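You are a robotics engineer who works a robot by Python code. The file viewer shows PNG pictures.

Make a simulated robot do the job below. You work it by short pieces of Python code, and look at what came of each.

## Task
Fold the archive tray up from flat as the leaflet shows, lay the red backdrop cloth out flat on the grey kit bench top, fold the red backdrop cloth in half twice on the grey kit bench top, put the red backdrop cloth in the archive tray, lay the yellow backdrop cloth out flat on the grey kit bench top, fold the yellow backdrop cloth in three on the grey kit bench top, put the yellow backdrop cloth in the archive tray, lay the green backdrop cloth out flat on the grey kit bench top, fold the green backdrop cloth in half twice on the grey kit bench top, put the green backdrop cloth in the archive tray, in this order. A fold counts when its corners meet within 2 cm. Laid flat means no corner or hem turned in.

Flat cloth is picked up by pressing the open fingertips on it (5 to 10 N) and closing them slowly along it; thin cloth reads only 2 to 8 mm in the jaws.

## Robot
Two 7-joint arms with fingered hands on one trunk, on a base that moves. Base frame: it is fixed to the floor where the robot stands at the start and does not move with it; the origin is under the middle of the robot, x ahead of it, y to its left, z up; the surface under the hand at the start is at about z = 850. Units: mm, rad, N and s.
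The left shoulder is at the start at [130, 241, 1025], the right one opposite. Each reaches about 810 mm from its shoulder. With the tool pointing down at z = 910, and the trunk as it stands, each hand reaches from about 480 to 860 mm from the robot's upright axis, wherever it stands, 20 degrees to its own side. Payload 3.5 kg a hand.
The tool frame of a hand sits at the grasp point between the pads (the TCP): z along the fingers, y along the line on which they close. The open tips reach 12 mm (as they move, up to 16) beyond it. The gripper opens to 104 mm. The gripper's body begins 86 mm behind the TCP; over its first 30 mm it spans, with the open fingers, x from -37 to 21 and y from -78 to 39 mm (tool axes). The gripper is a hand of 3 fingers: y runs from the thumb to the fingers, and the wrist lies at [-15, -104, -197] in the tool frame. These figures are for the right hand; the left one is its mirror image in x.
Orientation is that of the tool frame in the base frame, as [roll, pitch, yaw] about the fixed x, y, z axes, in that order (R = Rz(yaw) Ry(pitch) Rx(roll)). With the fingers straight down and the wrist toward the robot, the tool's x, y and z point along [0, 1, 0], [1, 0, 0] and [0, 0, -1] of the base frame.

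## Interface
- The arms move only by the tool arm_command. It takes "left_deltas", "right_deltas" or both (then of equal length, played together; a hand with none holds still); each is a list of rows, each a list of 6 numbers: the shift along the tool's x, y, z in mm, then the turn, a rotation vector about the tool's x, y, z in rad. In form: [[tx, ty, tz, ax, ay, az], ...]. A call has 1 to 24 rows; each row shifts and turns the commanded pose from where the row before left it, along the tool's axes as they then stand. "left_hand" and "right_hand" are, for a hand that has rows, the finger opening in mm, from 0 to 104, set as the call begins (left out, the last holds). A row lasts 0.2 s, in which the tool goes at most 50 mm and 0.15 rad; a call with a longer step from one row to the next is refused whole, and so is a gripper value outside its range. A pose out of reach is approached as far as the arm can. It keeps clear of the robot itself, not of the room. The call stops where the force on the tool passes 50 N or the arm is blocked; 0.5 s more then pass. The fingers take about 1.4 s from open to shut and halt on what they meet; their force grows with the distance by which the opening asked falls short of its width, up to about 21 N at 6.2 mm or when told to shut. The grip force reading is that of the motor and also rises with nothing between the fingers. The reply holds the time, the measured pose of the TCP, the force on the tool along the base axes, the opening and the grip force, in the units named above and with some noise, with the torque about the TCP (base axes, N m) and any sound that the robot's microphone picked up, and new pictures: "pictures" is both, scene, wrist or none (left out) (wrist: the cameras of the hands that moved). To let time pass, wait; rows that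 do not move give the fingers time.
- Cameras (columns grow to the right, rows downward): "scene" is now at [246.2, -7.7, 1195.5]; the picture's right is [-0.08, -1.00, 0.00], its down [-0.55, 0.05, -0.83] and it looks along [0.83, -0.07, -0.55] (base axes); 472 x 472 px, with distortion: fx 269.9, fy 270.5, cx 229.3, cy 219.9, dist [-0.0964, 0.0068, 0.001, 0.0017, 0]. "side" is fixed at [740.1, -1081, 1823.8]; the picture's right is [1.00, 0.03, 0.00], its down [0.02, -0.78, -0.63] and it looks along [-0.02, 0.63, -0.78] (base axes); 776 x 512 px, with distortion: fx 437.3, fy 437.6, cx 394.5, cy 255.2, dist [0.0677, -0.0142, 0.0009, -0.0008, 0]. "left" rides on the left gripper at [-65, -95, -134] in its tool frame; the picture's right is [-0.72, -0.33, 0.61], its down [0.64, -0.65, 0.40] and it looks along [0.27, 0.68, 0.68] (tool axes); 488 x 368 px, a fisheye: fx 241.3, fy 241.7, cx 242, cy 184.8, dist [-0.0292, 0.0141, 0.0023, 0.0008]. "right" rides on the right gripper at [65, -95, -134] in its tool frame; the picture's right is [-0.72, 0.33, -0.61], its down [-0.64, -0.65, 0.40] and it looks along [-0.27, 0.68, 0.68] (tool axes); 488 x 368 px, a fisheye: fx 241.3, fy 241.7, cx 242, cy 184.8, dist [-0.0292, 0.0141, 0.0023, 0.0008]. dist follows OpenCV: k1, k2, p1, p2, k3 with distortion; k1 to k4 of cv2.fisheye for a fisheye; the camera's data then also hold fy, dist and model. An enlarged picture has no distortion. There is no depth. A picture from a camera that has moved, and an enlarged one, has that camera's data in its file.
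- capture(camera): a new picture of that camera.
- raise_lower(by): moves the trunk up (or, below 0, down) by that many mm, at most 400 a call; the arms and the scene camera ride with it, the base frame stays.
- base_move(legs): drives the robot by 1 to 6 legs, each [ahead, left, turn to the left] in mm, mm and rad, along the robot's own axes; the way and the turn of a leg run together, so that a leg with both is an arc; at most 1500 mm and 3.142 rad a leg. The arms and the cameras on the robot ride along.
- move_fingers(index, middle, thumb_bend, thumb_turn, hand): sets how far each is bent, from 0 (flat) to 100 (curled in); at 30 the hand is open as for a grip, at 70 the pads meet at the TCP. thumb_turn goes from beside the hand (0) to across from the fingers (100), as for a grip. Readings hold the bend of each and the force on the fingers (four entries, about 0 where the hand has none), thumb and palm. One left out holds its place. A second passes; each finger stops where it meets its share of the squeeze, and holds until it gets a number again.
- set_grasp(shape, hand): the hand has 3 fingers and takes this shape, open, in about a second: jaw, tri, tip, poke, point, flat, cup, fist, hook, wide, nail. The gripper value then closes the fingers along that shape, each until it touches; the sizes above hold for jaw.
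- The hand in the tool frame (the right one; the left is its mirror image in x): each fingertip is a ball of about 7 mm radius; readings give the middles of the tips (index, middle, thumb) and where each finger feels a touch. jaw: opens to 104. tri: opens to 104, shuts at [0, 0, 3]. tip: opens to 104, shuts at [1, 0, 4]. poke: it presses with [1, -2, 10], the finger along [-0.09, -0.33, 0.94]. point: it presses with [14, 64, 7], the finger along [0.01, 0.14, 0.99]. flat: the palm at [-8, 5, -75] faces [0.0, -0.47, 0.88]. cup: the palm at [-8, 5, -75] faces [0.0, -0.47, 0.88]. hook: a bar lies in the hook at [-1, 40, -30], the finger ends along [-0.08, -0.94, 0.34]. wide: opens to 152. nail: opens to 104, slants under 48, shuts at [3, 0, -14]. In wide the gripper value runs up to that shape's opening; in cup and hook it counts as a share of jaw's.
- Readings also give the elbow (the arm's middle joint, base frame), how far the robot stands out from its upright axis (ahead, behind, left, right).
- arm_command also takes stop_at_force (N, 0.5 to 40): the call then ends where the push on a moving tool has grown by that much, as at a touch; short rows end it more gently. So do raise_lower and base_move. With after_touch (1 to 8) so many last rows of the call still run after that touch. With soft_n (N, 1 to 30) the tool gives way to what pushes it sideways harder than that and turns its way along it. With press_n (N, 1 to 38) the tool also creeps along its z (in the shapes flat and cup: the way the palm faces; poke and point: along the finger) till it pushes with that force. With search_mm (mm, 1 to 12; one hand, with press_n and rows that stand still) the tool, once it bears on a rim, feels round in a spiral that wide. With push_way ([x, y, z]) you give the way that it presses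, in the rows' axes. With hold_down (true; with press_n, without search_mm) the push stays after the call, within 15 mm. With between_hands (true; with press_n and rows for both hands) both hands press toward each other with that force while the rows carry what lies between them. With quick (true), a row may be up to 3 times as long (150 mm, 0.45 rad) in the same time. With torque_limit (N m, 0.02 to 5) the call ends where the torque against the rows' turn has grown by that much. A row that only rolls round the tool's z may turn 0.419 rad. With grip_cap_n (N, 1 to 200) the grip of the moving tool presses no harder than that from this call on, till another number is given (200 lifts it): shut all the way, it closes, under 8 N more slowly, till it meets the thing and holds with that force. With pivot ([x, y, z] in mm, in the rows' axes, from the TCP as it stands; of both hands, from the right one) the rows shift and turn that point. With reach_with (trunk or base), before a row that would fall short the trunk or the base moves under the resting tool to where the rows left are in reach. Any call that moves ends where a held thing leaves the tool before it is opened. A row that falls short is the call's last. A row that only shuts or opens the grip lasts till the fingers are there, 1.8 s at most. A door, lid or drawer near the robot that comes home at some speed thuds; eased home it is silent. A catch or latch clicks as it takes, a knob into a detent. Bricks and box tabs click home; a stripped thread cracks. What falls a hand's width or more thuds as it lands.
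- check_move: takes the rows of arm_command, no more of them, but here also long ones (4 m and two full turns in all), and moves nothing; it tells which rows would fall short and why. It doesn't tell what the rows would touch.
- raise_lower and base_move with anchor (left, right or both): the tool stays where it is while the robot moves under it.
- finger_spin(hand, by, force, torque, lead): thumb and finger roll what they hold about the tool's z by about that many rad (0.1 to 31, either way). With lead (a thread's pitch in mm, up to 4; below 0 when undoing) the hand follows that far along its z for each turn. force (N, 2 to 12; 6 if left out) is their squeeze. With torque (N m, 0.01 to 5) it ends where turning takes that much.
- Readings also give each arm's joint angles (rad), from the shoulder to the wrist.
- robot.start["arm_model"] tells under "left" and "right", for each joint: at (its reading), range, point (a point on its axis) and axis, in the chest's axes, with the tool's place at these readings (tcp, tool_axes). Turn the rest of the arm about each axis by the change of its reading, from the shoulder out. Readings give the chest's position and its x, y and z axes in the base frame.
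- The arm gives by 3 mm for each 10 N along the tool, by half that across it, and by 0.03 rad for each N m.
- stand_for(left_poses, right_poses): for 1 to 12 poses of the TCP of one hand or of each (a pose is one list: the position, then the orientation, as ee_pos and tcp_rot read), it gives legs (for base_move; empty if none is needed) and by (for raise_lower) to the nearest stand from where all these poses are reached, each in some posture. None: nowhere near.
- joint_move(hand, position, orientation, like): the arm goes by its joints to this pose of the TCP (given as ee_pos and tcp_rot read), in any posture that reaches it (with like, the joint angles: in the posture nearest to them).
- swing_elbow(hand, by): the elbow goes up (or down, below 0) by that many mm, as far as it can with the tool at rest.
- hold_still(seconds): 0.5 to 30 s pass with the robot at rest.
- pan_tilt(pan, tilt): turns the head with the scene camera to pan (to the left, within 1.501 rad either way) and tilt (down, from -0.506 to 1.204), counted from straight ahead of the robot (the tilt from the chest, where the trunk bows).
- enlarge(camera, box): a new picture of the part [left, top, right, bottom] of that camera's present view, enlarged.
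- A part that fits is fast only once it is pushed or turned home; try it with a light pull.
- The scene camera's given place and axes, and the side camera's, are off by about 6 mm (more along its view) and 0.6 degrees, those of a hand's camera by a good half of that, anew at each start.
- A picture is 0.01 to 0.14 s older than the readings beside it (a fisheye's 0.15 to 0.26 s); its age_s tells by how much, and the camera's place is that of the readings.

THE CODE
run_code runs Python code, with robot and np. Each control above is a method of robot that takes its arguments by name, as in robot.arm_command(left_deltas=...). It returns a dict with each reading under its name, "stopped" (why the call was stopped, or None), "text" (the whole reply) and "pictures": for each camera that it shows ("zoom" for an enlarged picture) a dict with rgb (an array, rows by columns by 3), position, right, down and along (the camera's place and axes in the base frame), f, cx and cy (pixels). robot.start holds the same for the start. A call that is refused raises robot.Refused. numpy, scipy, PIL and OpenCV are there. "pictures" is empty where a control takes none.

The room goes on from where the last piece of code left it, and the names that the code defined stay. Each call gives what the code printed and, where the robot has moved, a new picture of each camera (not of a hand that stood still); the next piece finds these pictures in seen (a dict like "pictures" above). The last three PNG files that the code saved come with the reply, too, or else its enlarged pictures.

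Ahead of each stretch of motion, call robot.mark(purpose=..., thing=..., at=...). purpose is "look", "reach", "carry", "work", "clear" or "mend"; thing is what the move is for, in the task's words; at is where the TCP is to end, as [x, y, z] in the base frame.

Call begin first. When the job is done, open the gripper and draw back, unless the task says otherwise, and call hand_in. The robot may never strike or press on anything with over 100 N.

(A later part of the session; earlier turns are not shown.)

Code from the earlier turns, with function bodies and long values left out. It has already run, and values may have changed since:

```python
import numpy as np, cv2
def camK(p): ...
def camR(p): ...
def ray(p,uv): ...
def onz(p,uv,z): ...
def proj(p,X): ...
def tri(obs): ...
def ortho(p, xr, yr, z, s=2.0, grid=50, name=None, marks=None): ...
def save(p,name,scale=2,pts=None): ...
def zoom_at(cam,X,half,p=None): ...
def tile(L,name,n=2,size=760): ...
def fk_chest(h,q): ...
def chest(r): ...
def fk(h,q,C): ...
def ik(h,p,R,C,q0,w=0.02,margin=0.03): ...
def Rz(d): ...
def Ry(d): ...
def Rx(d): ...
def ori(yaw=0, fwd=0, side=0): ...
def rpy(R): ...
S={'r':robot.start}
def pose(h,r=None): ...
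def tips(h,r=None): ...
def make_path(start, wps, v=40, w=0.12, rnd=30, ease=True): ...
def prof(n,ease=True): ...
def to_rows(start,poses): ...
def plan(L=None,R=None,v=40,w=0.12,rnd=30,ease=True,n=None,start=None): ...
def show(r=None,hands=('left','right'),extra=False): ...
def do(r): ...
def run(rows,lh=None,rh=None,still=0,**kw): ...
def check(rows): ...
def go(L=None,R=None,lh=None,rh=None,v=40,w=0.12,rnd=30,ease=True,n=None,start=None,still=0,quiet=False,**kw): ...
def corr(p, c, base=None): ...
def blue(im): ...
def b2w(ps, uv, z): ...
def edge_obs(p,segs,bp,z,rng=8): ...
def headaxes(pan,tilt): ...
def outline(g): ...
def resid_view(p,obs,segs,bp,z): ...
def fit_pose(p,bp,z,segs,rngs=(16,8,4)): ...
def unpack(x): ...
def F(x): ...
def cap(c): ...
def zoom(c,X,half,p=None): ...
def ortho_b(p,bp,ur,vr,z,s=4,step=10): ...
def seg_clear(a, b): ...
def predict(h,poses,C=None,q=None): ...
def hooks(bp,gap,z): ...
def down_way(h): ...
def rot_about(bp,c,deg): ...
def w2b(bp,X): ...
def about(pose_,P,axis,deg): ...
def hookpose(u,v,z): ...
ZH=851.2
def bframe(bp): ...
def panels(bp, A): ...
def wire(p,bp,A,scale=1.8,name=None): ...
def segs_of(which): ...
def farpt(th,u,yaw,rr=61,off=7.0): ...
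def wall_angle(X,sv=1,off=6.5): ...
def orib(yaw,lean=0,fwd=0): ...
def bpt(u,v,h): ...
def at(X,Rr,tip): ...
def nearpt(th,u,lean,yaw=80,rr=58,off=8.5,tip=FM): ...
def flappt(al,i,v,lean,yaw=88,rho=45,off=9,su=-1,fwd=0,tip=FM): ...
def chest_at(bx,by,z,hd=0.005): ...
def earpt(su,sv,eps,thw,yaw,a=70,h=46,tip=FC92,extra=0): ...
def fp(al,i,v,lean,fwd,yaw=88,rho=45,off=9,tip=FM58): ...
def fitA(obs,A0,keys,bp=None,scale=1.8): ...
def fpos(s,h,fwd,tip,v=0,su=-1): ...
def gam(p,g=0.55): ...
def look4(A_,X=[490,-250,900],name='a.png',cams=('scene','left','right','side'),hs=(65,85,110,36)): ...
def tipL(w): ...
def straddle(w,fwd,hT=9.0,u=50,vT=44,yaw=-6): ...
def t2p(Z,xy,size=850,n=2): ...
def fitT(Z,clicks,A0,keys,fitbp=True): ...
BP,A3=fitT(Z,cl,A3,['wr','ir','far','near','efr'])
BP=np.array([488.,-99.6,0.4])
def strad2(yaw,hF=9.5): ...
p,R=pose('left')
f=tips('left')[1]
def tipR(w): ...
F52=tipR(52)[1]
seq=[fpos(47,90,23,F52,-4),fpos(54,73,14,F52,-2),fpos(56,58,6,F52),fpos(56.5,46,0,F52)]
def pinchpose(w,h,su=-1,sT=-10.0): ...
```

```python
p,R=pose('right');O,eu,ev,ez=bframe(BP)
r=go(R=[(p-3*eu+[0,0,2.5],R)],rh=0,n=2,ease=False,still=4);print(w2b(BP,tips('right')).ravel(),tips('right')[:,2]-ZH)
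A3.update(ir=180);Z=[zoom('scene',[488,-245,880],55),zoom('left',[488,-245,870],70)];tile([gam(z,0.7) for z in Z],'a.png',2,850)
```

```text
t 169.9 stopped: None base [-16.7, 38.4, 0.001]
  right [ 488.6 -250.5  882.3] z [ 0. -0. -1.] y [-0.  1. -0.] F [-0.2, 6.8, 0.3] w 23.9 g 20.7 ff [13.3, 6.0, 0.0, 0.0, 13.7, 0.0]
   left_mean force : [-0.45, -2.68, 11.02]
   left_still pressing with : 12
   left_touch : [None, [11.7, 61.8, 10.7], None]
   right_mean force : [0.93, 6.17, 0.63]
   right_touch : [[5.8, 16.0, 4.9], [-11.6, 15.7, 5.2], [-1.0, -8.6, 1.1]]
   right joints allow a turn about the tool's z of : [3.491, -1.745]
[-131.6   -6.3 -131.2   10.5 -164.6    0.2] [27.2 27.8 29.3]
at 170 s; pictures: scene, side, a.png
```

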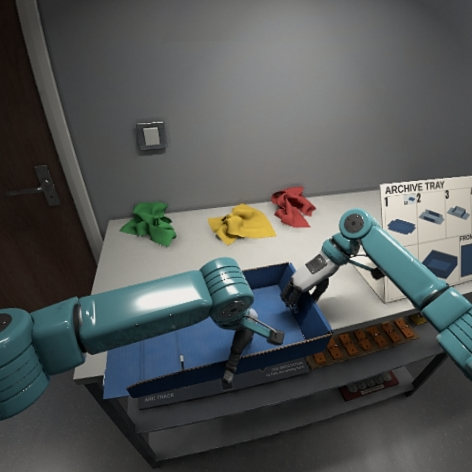

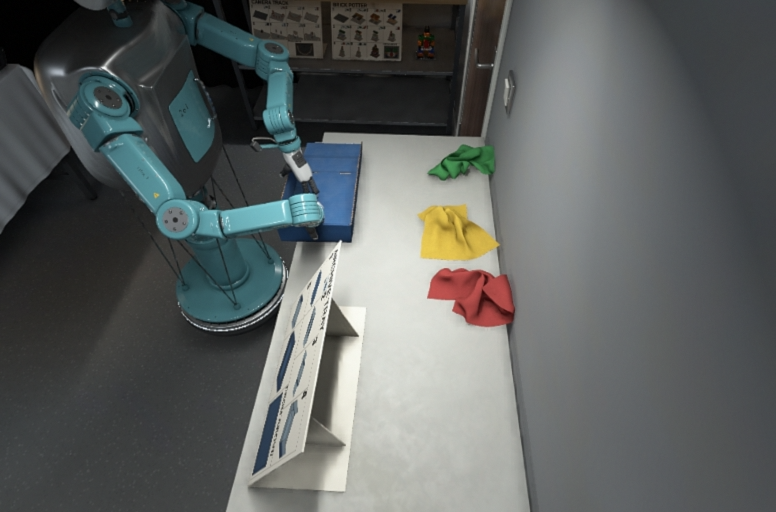

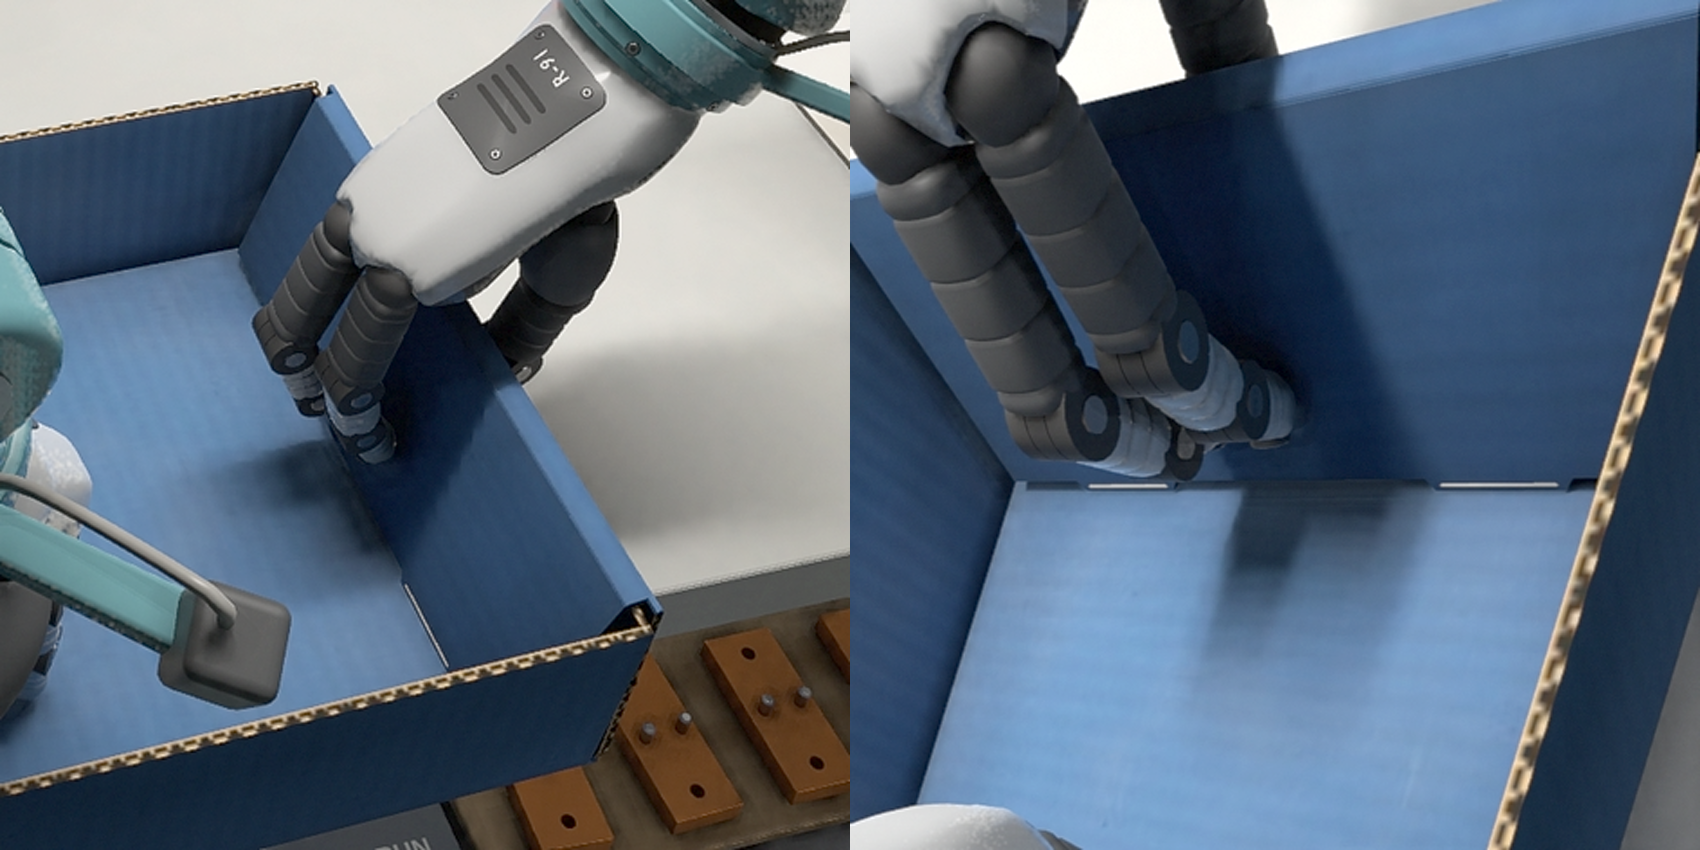

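```python
BP[1]-=2.0
p0=(bpt(-153+13.5,0,15.5),orib(90,0,-5))
r=go(R=[p0],rh=33,n=3,ease=False,start={'right':(pose('right')[0]-1.5*eu,pose('right')[1])});print(w2b(BP,tips('right')).ravel(),tips('right')[:,2]-ZH)
p,R=pose('right')
seq=[(p-2*eu+[0,0,0.5],orib(90,0,-1)),(p-5*eu+[0,0,1.5],orib(90,0,6))]
r=go(R=seq,rh=0,n=6,ease=False,rnd=1,still=2);print(w2b(BP,tips('right')).ravel(),tips('right')[:,2]-ZH)
Z=[zoom('scene',[488,-245,880],55),zoom('left',[488,-245,870],70)];tile([gam(z,0.7) for z in Z],'a.png',2,850)
```

```text
t 171.0 stopped: None base [-16.7, 38.4, 0.001]
  right [ 487.9 -242.9  866.2] z [ 0.  -0.1 -1. ] y [-0.   1.  -0.1] F [-0.6, -2.8, 4.7] w 35.0 g 0.0 ff [3.5, 0.0, 0.0, 0.0, 3.3, 0.1]
   left_still pressing with : 12
   left_touch : [None, [9.9, 61.8, 11.4], None]
   right_touch : [[7.6, 22.3, 9.1], None, [0.1, -16.4, 1.1]]
   right joints allow a turn about the tool's z of : [3.491, -1.745]
[-117.2   -6.4 -114.8   10.8 -163.3   -1. ] [ 9.2  9.1 15. ]
t 174.0 stopped: None base [-16.7, 38.4, 0.001]
  right [ 487.9 -245.   866.5] z [-0.   0.1 -1. ] y [-0.   1.   0.1] F [1.0, -1.4, -3.4] w 22.1 g 20.7 ff [9.3, 3.9, 0.0, 0.0, 16.4, 0.1]
   left_mean force : [0.16, -2.68, 11.5]
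   left_still pressing with : 12
   left_touch : [None, [9.4, 61.4, 12.0], [2.2, -42.2, -24.0]]
   right_mean force : [-0.19, -0.07, -0.54]
   right_touch : [[7.2, 12.3, 4.4], [-10.9, 12.2, 4.2], [0.0, -11.1, 3.4]]
   right joints allow a turn about the tool's z of : [3.491, -1.571]
[-126.6   -8.5 -126.6    9.5 -159.    -0.6] [14.2 13.8 11.6]
at 175 s; pictures: scene, right, left, side, a.png
```

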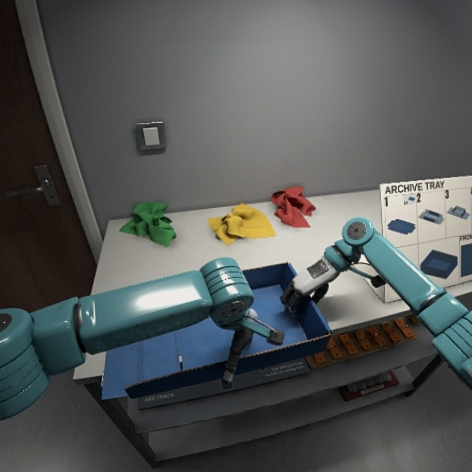

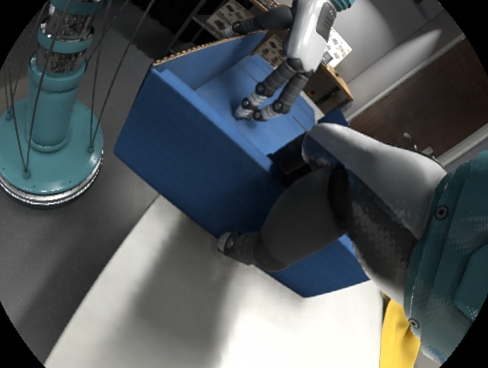

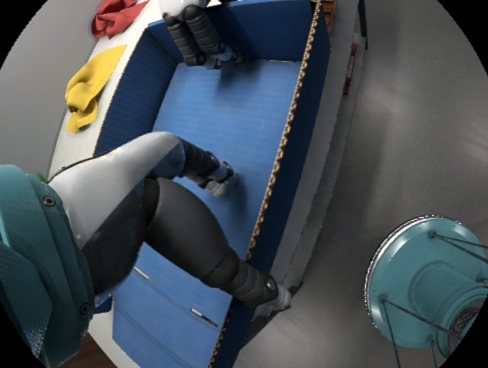

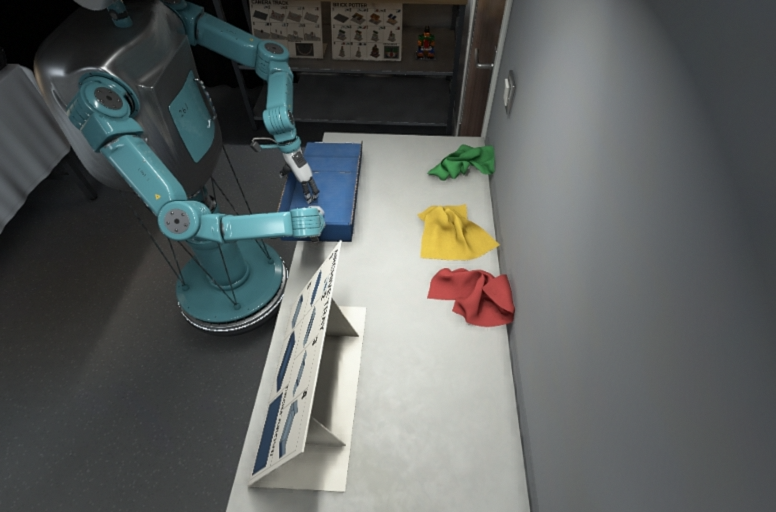

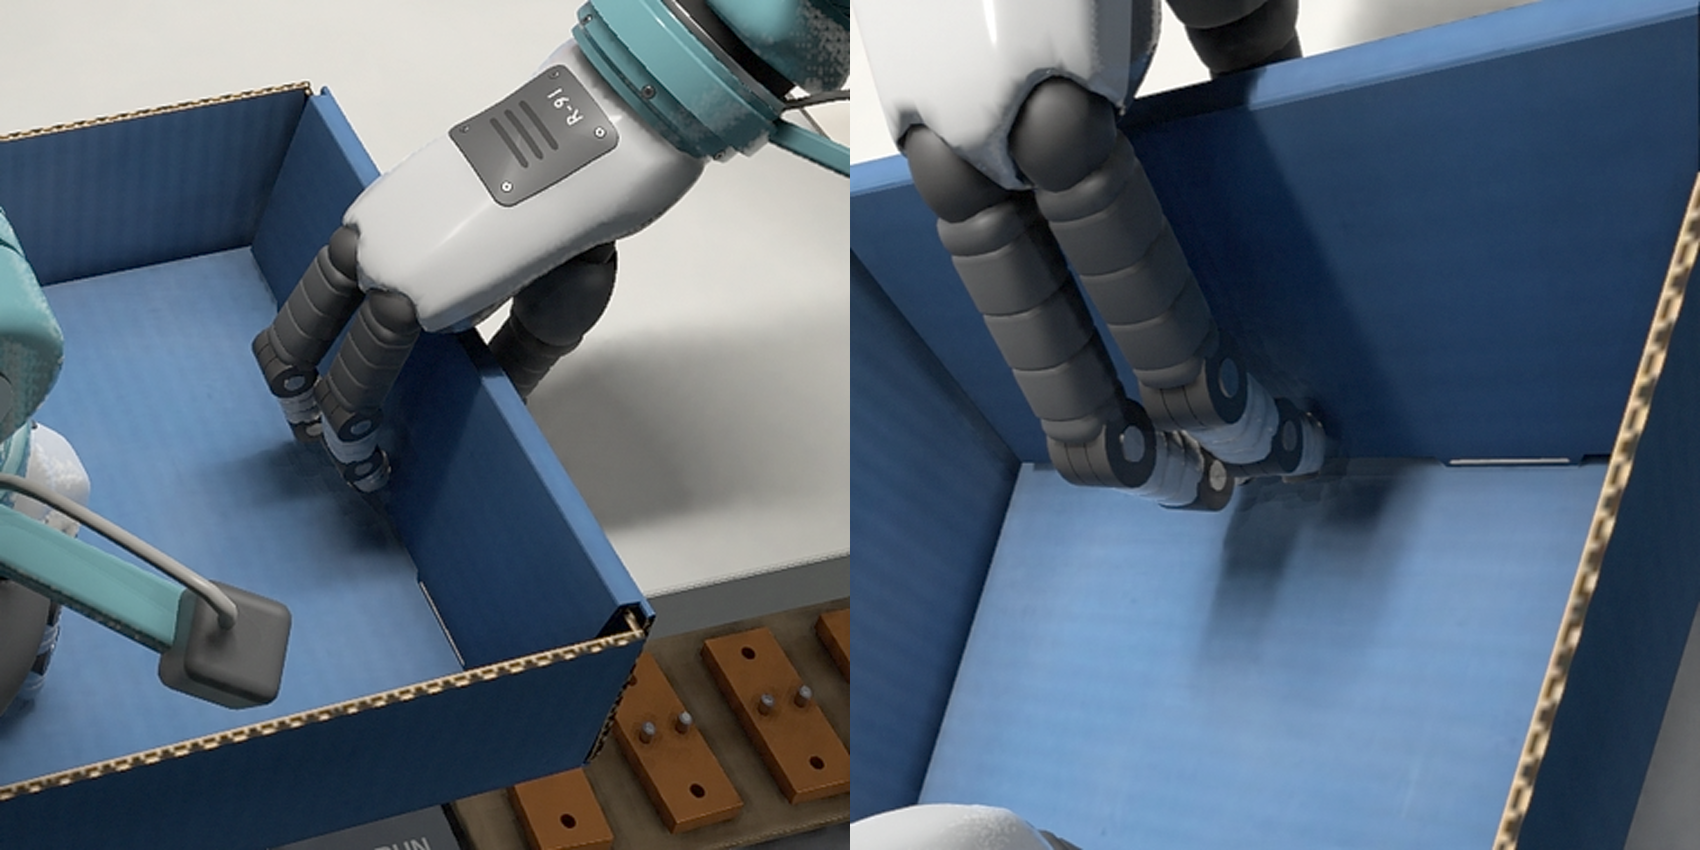

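```python
import inspect
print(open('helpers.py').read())
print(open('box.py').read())
print(BP, A3)
show(S['r'])
```

```text
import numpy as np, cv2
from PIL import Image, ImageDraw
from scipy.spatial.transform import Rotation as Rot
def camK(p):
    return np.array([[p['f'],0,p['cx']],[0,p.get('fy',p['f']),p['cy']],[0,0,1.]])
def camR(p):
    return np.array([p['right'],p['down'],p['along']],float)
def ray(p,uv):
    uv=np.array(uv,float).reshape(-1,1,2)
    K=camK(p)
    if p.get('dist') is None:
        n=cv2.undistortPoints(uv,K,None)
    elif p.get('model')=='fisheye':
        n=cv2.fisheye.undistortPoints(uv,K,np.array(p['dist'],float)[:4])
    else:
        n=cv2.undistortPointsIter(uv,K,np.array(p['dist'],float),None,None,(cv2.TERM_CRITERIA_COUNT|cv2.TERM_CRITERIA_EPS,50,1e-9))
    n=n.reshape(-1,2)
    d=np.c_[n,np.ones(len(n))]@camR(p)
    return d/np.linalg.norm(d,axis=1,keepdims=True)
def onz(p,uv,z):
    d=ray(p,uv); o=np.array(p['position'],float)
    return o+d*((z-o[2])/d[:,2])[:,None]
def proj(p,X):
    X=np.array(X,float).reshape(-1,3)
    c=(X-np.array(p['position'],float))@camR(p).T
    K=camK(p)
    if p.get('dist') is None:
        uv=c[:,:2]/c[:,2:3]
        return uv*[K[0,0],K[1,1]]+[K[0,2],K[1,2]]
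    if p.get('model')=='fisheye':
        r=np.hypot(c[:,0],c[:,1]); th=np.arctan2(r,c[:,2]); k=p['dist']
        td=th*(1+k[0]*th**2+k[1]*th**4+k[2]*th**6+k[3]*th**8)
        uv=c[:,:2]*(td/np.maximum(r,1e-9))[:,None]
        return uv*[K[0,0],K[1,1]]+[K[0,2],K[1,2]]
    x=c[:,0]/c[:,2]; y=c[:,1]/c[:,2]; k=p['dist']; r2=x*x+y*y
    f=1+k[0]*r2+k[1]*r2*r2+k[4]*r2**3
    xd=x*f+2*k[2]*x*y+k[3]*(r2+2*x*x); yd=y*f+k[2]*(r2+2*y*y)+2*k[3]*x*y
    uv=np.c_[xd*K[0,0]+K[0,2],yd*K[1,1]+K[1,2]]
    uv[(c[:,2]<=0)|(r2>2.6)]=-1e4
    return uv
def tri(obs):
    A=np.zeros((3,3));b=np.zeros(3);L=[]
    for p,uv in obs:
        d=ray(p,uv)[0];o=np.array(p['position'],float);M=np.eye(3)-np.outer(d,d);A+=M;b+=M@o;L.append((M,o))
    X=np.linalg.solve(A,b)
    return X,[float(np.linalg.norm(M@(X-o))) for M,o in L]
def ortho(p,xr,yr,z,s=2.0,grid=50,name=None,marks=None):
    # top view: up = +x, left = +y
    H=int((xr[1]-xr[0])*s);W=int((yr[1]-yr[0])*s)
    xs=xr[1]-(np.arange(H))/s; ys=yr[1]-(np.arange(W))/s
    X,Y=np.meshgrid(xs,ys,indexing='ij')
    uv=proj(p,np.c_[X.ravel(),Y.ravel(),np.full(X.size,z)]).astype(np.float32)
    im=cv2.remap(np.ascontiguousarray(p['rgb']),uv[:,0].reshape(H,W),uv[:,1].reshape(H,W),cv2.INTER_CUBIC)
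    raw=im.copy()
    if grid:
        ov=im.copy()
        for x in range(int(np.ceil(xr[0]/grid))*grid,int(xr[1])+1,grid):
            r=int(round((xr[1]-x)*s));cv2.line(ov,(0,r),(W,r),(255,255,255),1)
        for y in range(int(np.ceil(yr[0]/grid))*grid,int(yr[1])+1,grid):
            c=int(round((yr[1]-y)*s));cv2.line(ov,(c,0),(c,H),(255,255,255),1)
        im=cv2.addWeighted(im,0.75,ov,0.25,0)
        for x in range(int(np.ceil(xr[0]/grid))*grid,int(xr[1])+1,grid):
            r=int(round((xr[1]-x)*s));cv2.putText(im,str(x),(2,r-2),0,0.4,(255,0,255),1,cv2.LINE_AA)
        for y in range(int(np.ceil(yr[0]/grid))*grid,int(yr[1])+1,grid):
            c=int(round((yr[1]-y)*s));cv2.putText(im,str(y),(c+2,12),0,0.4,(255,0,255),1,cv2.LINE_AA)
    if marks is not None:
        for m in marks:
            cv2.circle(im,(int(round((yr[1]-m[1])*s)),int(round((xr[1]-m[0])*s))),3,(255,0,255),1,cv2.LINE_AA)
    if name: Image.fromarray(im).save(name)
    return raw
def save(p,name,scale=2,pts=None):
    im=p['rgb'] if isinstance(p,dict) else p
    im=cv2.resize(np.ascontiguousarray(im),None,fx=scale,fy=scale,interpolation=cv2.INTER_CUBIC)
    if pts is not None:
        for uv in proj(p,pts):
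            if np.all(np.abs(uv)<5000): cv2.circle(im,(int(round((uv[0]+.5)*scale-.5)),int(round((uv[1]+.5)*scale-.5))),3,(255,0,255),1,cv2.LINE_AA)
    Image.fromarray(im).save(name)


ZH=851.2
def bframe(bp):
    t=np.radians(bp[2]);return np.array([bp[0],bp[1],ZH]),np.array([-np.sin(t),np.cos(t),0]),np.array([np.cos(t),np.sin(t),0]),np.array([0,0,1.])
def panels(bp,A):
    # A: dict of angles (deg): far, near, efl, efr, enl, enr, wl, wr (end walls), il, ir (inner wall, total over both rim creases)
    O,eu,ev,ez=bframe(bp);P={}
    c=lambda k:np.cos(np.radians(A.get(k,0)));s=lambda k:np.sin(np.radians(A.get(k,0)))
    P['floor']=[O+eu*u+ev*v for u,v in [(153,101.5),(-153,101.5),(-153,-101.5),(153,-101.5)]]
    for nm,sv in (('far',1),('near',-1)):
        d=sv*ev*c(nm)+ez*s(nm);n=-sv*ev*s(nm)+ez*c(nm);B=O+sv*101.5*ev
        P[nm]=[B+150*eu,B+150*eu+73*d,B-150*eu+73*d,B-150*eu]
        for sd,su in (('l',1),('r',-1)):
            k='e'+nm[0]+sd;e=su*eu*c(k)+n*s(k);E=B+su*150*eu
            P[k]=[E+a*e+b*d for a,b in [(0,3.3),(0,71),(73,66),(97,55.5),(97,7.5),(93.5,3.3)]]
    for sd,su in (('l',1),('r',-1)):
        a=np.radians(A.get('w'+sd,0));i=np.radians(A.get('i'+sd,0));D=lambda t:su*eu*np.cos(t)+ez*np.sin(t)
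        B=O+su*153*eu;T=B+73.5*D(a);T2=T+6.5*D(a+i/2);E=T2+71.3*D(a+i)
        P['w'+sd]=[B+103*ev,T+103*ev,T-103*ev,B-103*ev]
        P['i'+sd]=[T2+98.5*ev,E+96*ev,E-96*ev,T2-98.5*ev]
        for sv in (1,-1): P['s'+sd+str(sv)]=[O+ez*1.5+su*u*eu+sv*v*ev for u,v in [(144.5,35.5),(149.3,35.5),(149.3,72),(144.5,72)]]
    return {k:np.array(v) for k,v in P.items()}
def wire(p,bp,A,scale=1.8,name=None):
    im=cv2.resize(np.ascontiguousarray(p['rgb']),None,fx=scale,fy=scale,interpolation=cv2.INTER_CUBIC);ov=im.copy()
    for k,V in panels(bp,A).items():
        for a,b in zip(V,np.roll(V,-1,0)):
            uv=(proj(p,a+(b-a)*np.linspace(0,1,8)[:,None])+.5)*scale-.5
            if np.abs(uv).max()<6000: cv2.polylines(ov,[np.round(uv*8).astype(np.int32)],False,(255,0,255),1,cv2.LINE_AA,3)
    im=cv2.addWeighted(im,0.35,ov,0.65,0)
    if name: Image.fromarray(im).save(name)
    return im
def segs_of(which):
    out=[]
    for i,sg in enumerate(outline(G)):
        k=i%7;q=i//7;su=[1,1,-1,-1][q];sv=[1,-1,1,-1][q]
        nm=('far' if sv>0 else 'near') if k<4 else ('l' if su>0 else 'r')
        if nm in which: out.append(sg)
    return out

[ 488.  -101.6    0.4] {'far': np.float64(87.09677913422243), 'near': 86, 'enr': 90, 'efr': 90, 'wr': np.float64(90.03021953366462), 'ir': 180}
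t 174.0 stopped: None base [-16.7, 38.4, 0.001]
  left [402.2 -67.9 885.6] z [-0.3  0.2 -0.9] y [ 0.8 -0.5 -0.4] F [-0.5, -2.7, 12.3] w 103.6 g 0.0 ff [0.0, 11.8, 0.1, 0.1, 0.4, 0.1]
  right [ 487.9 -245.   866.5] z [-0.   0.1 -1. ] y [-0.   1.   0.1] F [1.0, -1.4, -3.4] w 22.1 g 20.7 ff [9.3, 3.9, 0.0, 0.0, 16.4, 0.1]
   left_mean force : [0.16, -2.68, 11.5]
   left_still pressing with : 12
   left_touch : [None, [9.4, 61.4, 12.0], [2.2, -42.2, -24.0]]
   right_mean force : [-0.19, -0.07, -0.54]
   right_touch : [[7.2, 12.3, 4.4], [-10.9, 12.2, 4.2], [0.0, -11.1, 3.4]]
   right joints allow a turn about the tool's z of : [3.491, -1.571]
at 175 s; pictures: none, as the robot has not moved
```

```python
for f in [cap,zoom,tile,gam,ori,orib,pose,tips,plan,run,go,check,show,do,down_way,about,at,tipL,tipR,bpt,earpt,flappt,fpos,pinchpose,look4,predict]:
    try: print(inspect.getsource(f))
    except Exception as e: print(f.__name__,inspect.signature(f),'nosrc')
Z=look4(A3,bpt(-140,0,30),hs=None) if False else None
```

```text
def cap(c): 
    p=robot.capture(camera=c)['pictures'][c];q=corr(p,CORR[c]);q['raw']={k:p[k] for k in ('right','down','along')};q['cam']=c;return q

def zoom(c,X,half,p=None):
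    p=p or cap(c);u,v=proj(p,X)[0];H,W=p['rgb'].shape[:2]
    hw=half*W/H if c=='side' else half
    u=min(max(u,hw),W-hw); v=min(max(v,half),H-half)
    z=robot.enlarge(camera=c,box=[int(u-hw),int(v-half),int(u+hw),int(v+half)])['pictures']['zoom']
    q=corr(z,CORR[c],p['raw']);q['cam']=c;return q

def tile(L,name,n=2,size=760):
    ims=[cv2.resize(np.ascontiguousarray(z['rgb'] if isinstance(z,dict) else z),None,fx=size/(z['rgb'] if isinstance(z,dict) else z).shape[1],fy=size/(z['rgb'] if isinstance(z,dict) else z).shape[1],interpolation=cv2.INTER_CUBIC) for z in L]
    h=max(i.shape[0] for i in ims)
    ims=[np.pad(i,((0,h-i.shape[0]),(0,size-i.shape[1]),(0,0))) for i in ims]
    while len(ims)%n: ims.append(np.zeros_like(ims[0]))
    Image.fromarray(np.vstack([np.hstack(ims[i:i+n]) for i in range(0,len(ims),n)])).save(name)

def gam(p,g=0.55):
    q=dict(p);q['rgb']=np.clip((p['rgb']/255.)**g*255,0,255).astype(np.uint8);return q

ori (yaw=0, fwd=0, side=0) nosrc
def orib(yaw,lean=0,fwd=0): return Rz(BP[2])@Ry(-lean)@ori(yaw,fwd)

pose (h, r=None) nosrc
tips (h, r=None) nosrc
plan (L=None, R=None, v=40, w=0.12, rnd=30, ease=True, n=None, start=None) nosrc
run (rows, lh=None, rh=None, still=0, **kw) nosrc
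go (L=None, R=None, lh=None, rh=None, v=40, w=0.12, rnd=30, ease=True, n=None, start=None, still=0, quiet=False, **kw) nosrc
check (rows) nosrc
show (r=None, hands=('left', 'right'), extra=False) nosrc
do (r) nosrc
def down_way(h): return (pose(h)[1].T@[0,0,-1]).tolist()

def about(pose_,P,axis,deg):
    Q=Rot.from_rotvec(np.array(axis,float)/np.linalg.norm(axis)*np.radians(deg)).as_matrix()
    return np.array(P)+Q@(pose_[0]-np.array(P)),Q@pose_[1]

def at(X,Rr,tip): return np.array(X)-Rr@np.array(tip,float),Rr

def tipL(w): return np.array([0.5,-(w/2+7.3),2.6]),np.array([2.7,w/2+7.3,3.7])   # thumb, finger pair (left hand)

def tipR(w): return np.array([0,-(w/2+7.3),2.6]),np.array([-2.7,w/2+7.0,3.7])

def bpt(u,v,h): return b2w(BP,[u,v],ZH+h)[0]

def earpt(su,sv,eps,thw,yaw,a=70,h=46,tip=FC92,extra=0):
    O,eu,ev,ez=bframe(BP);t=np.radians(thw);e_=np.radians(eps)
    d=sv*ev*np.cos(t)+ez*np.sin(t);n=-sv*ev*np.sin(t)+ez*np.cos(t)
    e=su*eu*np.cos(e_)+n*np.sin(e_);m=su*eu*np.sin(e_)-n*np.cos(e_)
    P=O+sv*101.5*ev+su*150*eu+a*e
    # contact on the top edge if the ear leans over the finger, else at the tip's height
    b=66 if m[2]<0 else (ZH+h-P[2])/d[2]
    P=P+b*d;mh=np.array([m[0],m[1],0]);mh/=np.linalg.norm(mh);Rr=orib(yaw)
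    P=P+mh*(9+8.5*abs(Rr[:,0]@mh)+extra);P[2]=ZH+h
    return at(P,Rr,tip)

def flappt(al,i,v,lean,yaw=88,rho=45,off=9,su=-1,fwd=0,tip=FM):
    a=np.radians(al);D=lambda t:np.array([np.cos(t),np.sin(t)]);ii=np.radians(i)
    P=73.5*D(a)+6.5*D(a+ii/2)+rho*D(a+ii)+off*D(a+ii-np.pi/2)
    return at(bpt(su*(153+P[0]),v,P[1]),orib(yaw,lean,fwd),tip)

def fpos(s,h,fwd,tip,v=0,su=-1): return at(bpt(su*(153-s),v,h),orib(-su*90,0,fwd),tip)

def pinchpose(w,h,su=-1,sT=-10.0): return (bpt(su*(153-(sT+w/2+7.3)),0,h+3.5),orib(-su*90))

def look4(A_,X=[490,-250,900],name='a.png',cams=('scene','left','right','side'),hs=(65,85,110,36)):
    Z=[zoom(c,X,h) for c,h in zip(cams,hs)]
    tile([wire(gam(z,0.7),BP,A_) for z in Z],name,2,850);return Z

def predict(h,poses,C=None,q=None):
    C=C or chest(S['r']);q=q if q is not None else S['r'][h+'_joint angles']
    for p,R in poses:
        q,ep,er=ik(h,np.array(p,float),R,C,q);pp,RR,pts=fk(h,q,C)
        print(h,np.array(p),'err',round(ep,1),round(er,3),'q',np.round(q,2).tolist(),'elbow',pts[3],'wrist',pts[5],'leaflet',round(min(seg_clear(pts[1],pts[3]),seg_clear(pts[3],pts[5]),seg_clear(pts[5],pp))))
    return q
at 175 s; pictures: none, as the robot has not moved
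```

```python
Z=[zoom(c,bpt(-140,0,30),h) for c,h in zip(('scene','left','right','side'),(65,85,130,36))]
tile([gam(z,0.6) for z in Z],'a.png',2,850)
tile([cap('scene'),cap('side')],'b.png',2,850)
print(np.round(S['r']['right_finger bend'] if 'right_finger bend' in S['r'] else 0,1)); print([k for k in S['r'].keys()])
```

```text
0
['stopped', 'text', 't', 'left_ee_pos', 'left_tcp_rot', 'left_contact_force', 'left_mean force', 'left_still pressing with', 'left_wrist_torque', 'left_width', 'left_grasp_force', 'left_shape', 'left_bend', 'left_finger forces', 'left_fingertips', 'left_touch', 'left_joint angles', 'left_elbow', 'right_ee_pos', 'right_tcp_rot', 'right_contact_force', 'right_mean force', 'right_wrist_torque', 'right_width', 'right_grasp_force', 'right_shape', 'right_bend', 'right_finger forces', 'right_fingertips', 'right_touch', 'right_joint angles', 'right_elbow', "right joints allow a turn about the tool's z of", 'trunk travel left (down, up)', 'robot x, y, heading', 'stands out', 'chest position', 'chest axes', 'head pan, tilt', 'pictures']
at 175 s; pictures: a.png, b.png
```

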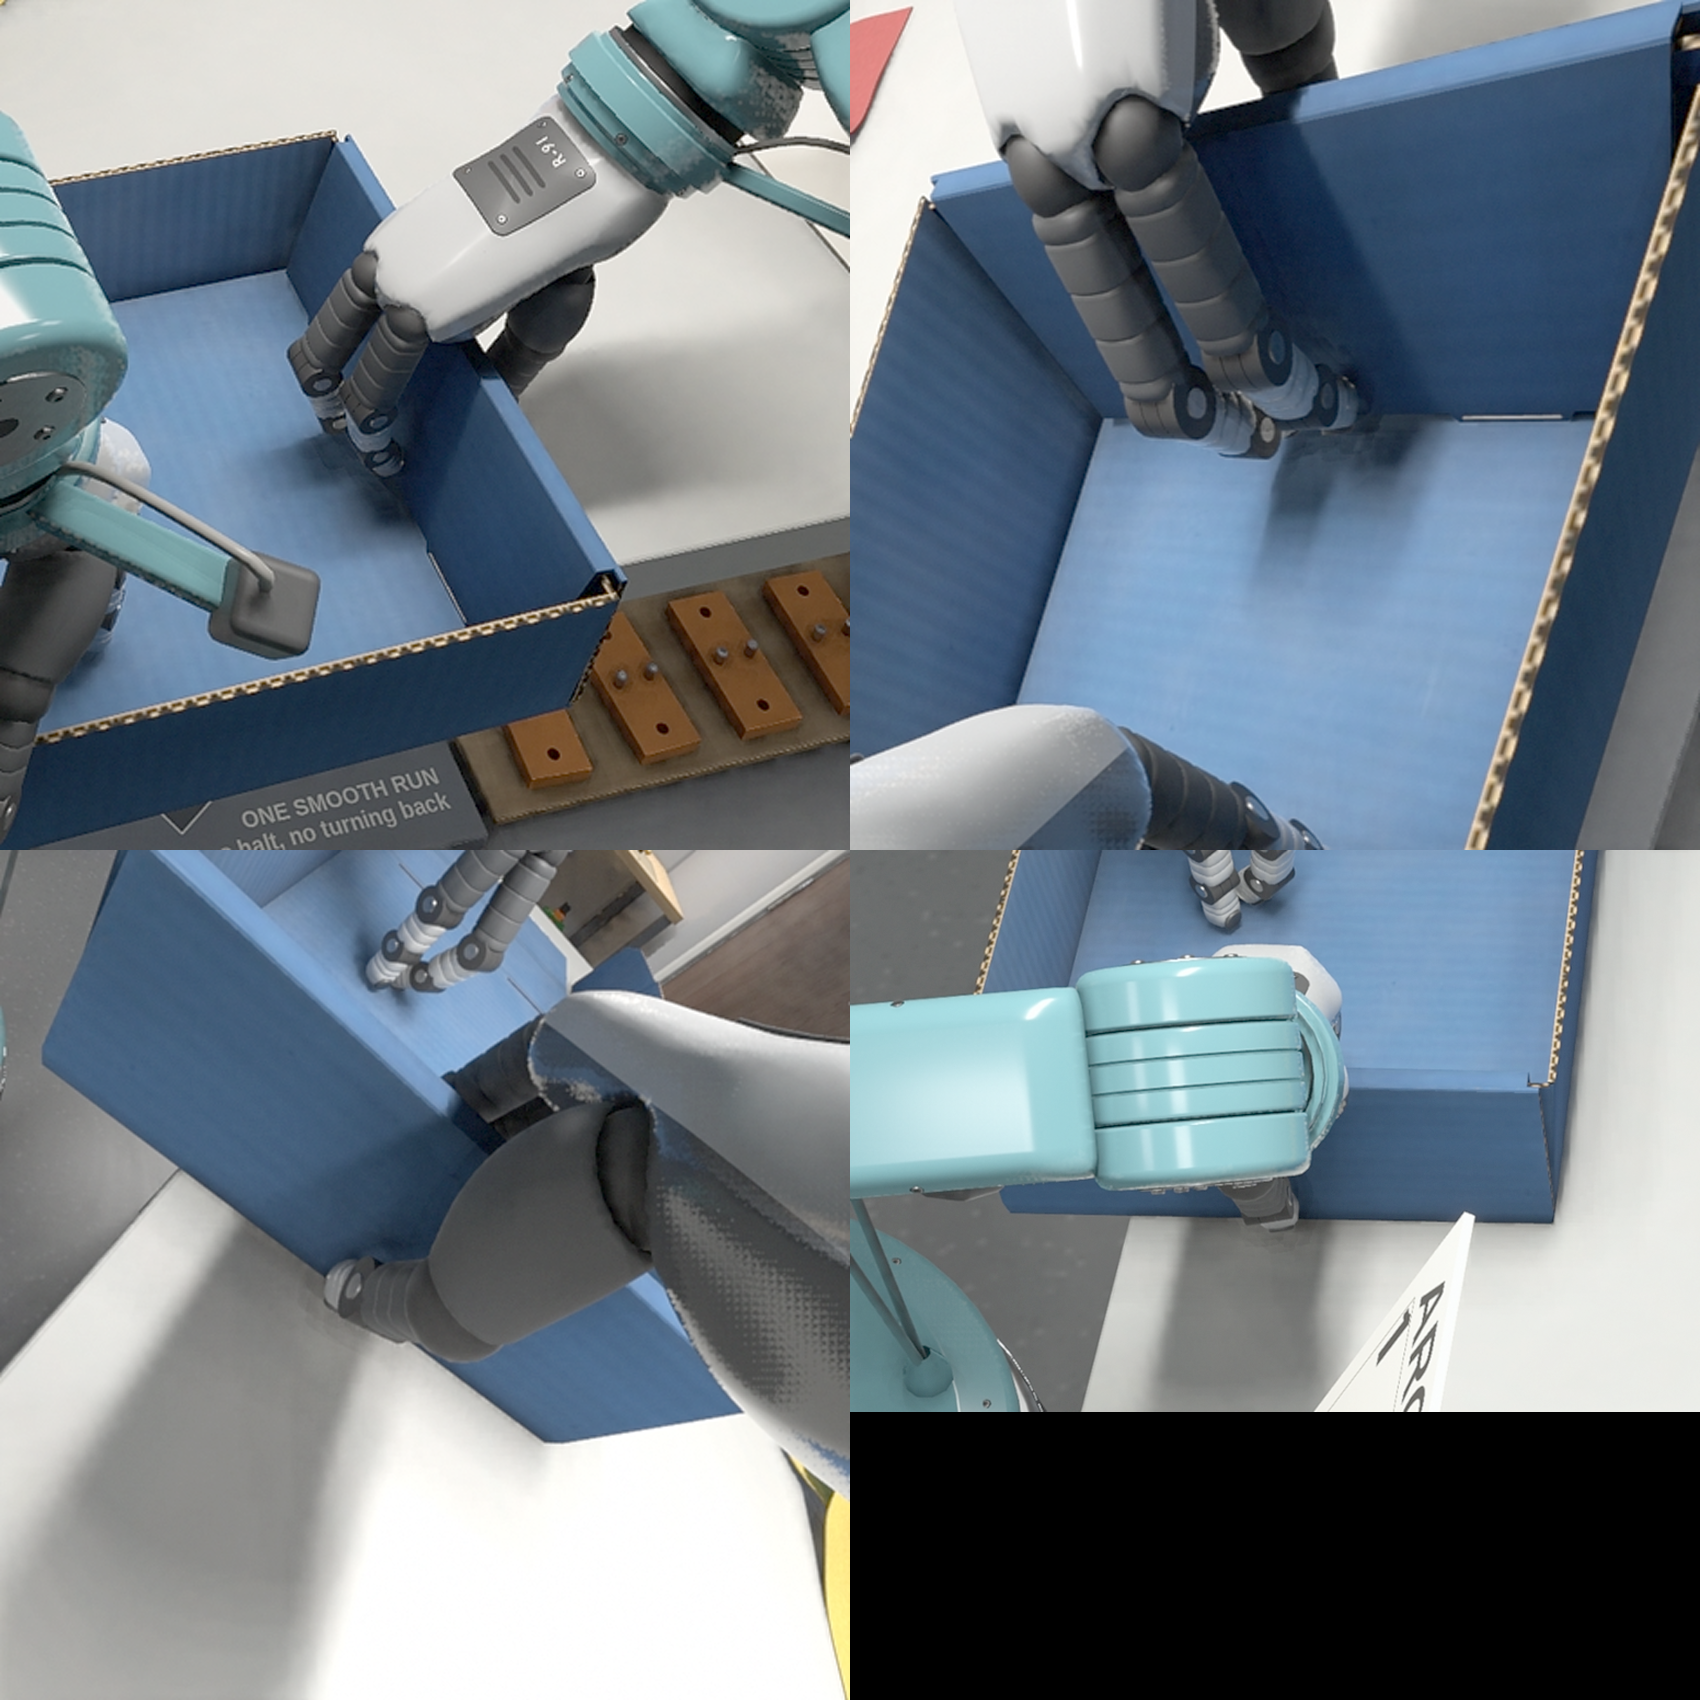

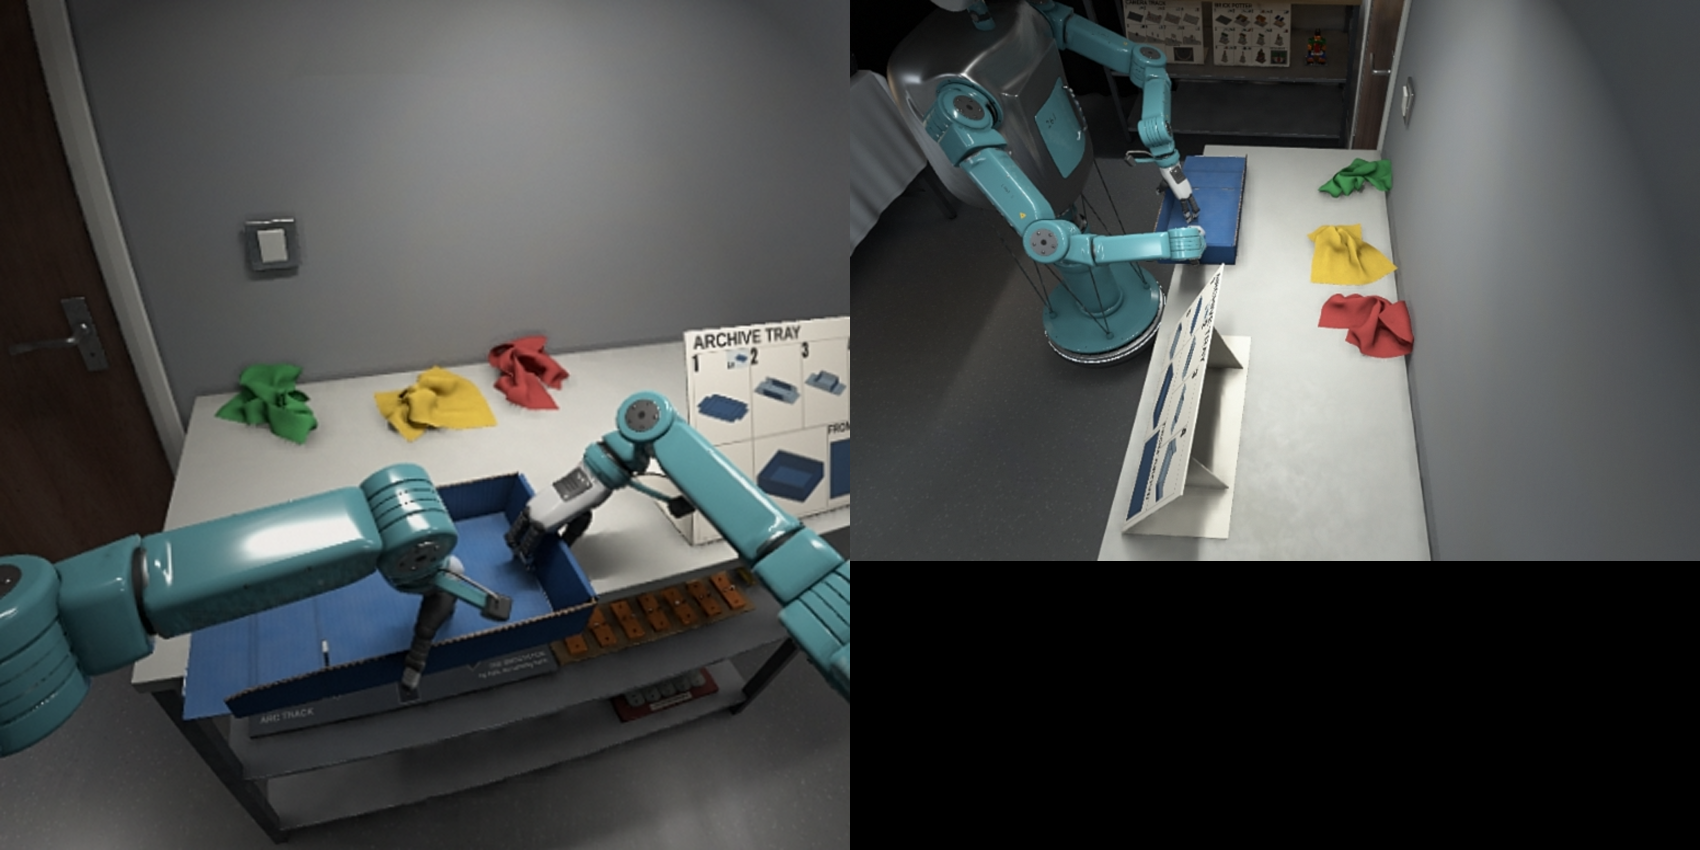

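```python
def drow(h,d,n=1,rot=(0,0,0)):
    Rr=pose(h)[1]
    return [list(Rr.T@np.array(d,float)/n)+list(Rr.T@np.array(rot,float)/n) for _ in range(n)]
robot.mark(purpose='work',thing='archive tray',at=[488,-252,868])
r=do(robot.arm_command(left_deltas=[[0]*6]*3,press_n=34,hold_down=True,push_way=down_way('left')))
show(S['r'])
do(robot.arm_command(right_deltas=drow('right',[0,-7,2],4)+[[0]*6]*2,stop_at_force=25))
show(S['r'],extra=True)
print(S['r']['right_fingertips'],S['r']['right_bend'])
```

```text
t 175.9 stopped: None base [-16.8, 38.4, 0.001]
  left [403.8 -68.3 883. ] z [-0.3  0.2 -0.9] y [ 0.8 -0.5 -0.3] F [-1.2, 3.4, 30.9] w 99.6 g 0.1 ff [0.0, 27.0, 0.0, 0.0, 4.6, 0.0]
  right [ 487.4 -245.   866.5] z [-0.   0.1 -1. ] y [-0.   1.   0.1] F [1.7, -4.5, -4.2] w 19.9 g 20.9 ff [7.6, 2.8, 0.0, 0.0, 15.2, 0.0]
   left_mean force : [-0.45, 1.44, 25.55]
   left_still pressing with : 34
   left_touch : [None, [8.9, 57.0, 11.4], [1.1, -43.3, -29.6]]
   right_mean force : [1.57, -3.37, -4.15]
   right_touch : [[7.6, 9.4, 3.0], [-10.7, 9.7, 3.1], [-0.2, -10.4, 2.6]]
   left joints allow a turn about the tool's z of : [1.222, -0.873]
t 178.1 stopped: None base [-16.8, 38.4, 0.001]
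  left [403.5 -67.9 882.8] z [-0.3  0.2 -0.9] y [ 0.8 -0.5 -0.3] F [-4.8, 6.3, 36.3] w 96.8 g 0.0 ff [0.0, 36.5, 0.0, 0.0, 0.1, 0.0]
    q [1.311, -0.054, -1.562, 1.384, 0.97, -1.333, 0.873] elbow [324.9, 234.6, 1125.4] tips [[444.6, -103.6, 861.0], [452.7, -87.8, 860.5], [358.1, -35.1, 900.3]]
  right [ 486.8 -251.9  866.9] z [-0.   0.1 -1. ] y [-0.   1.   0.1] F [2.7, -2.3, -8.2] w 9.2 g 21.2 ff [9.1, 4.0, 0.0, 0.1, 15.8, 0.0]
    q [0.801, 0.641, -0.464, 1.115, 1.517, -1.58, -1.484] elbow [224.7, -373.8, 1054.0] tips [[480.8, -243.1, 864.9], [497.2, -241.7, 864.2], [486.8, -260.9, 863.7]]
   left_mean force : [-4.53, 5.48, 36.29]
   left_still pressing with : 34
   left_touch : [None, [7.7, 58.0, 12.6], None]
   right_mean force : [2.77, -2.02, -8.79]
   right_touch : [[6.0, 4.6, 2.8], [-11.0, 5.3, 1.5], [-0.2, -4.5, 2.0]]
   right joints allow a turn about the tool's z of : [3.491, -1.571]
[[6.0, 8.6, 2.9], [-10.5, 9.8, 3.6], [0.0, -9.3, 2.3]] [70.0, 69.0, 67.0, 100.0]
at 178 s; pictures: scene, right, left, side
```

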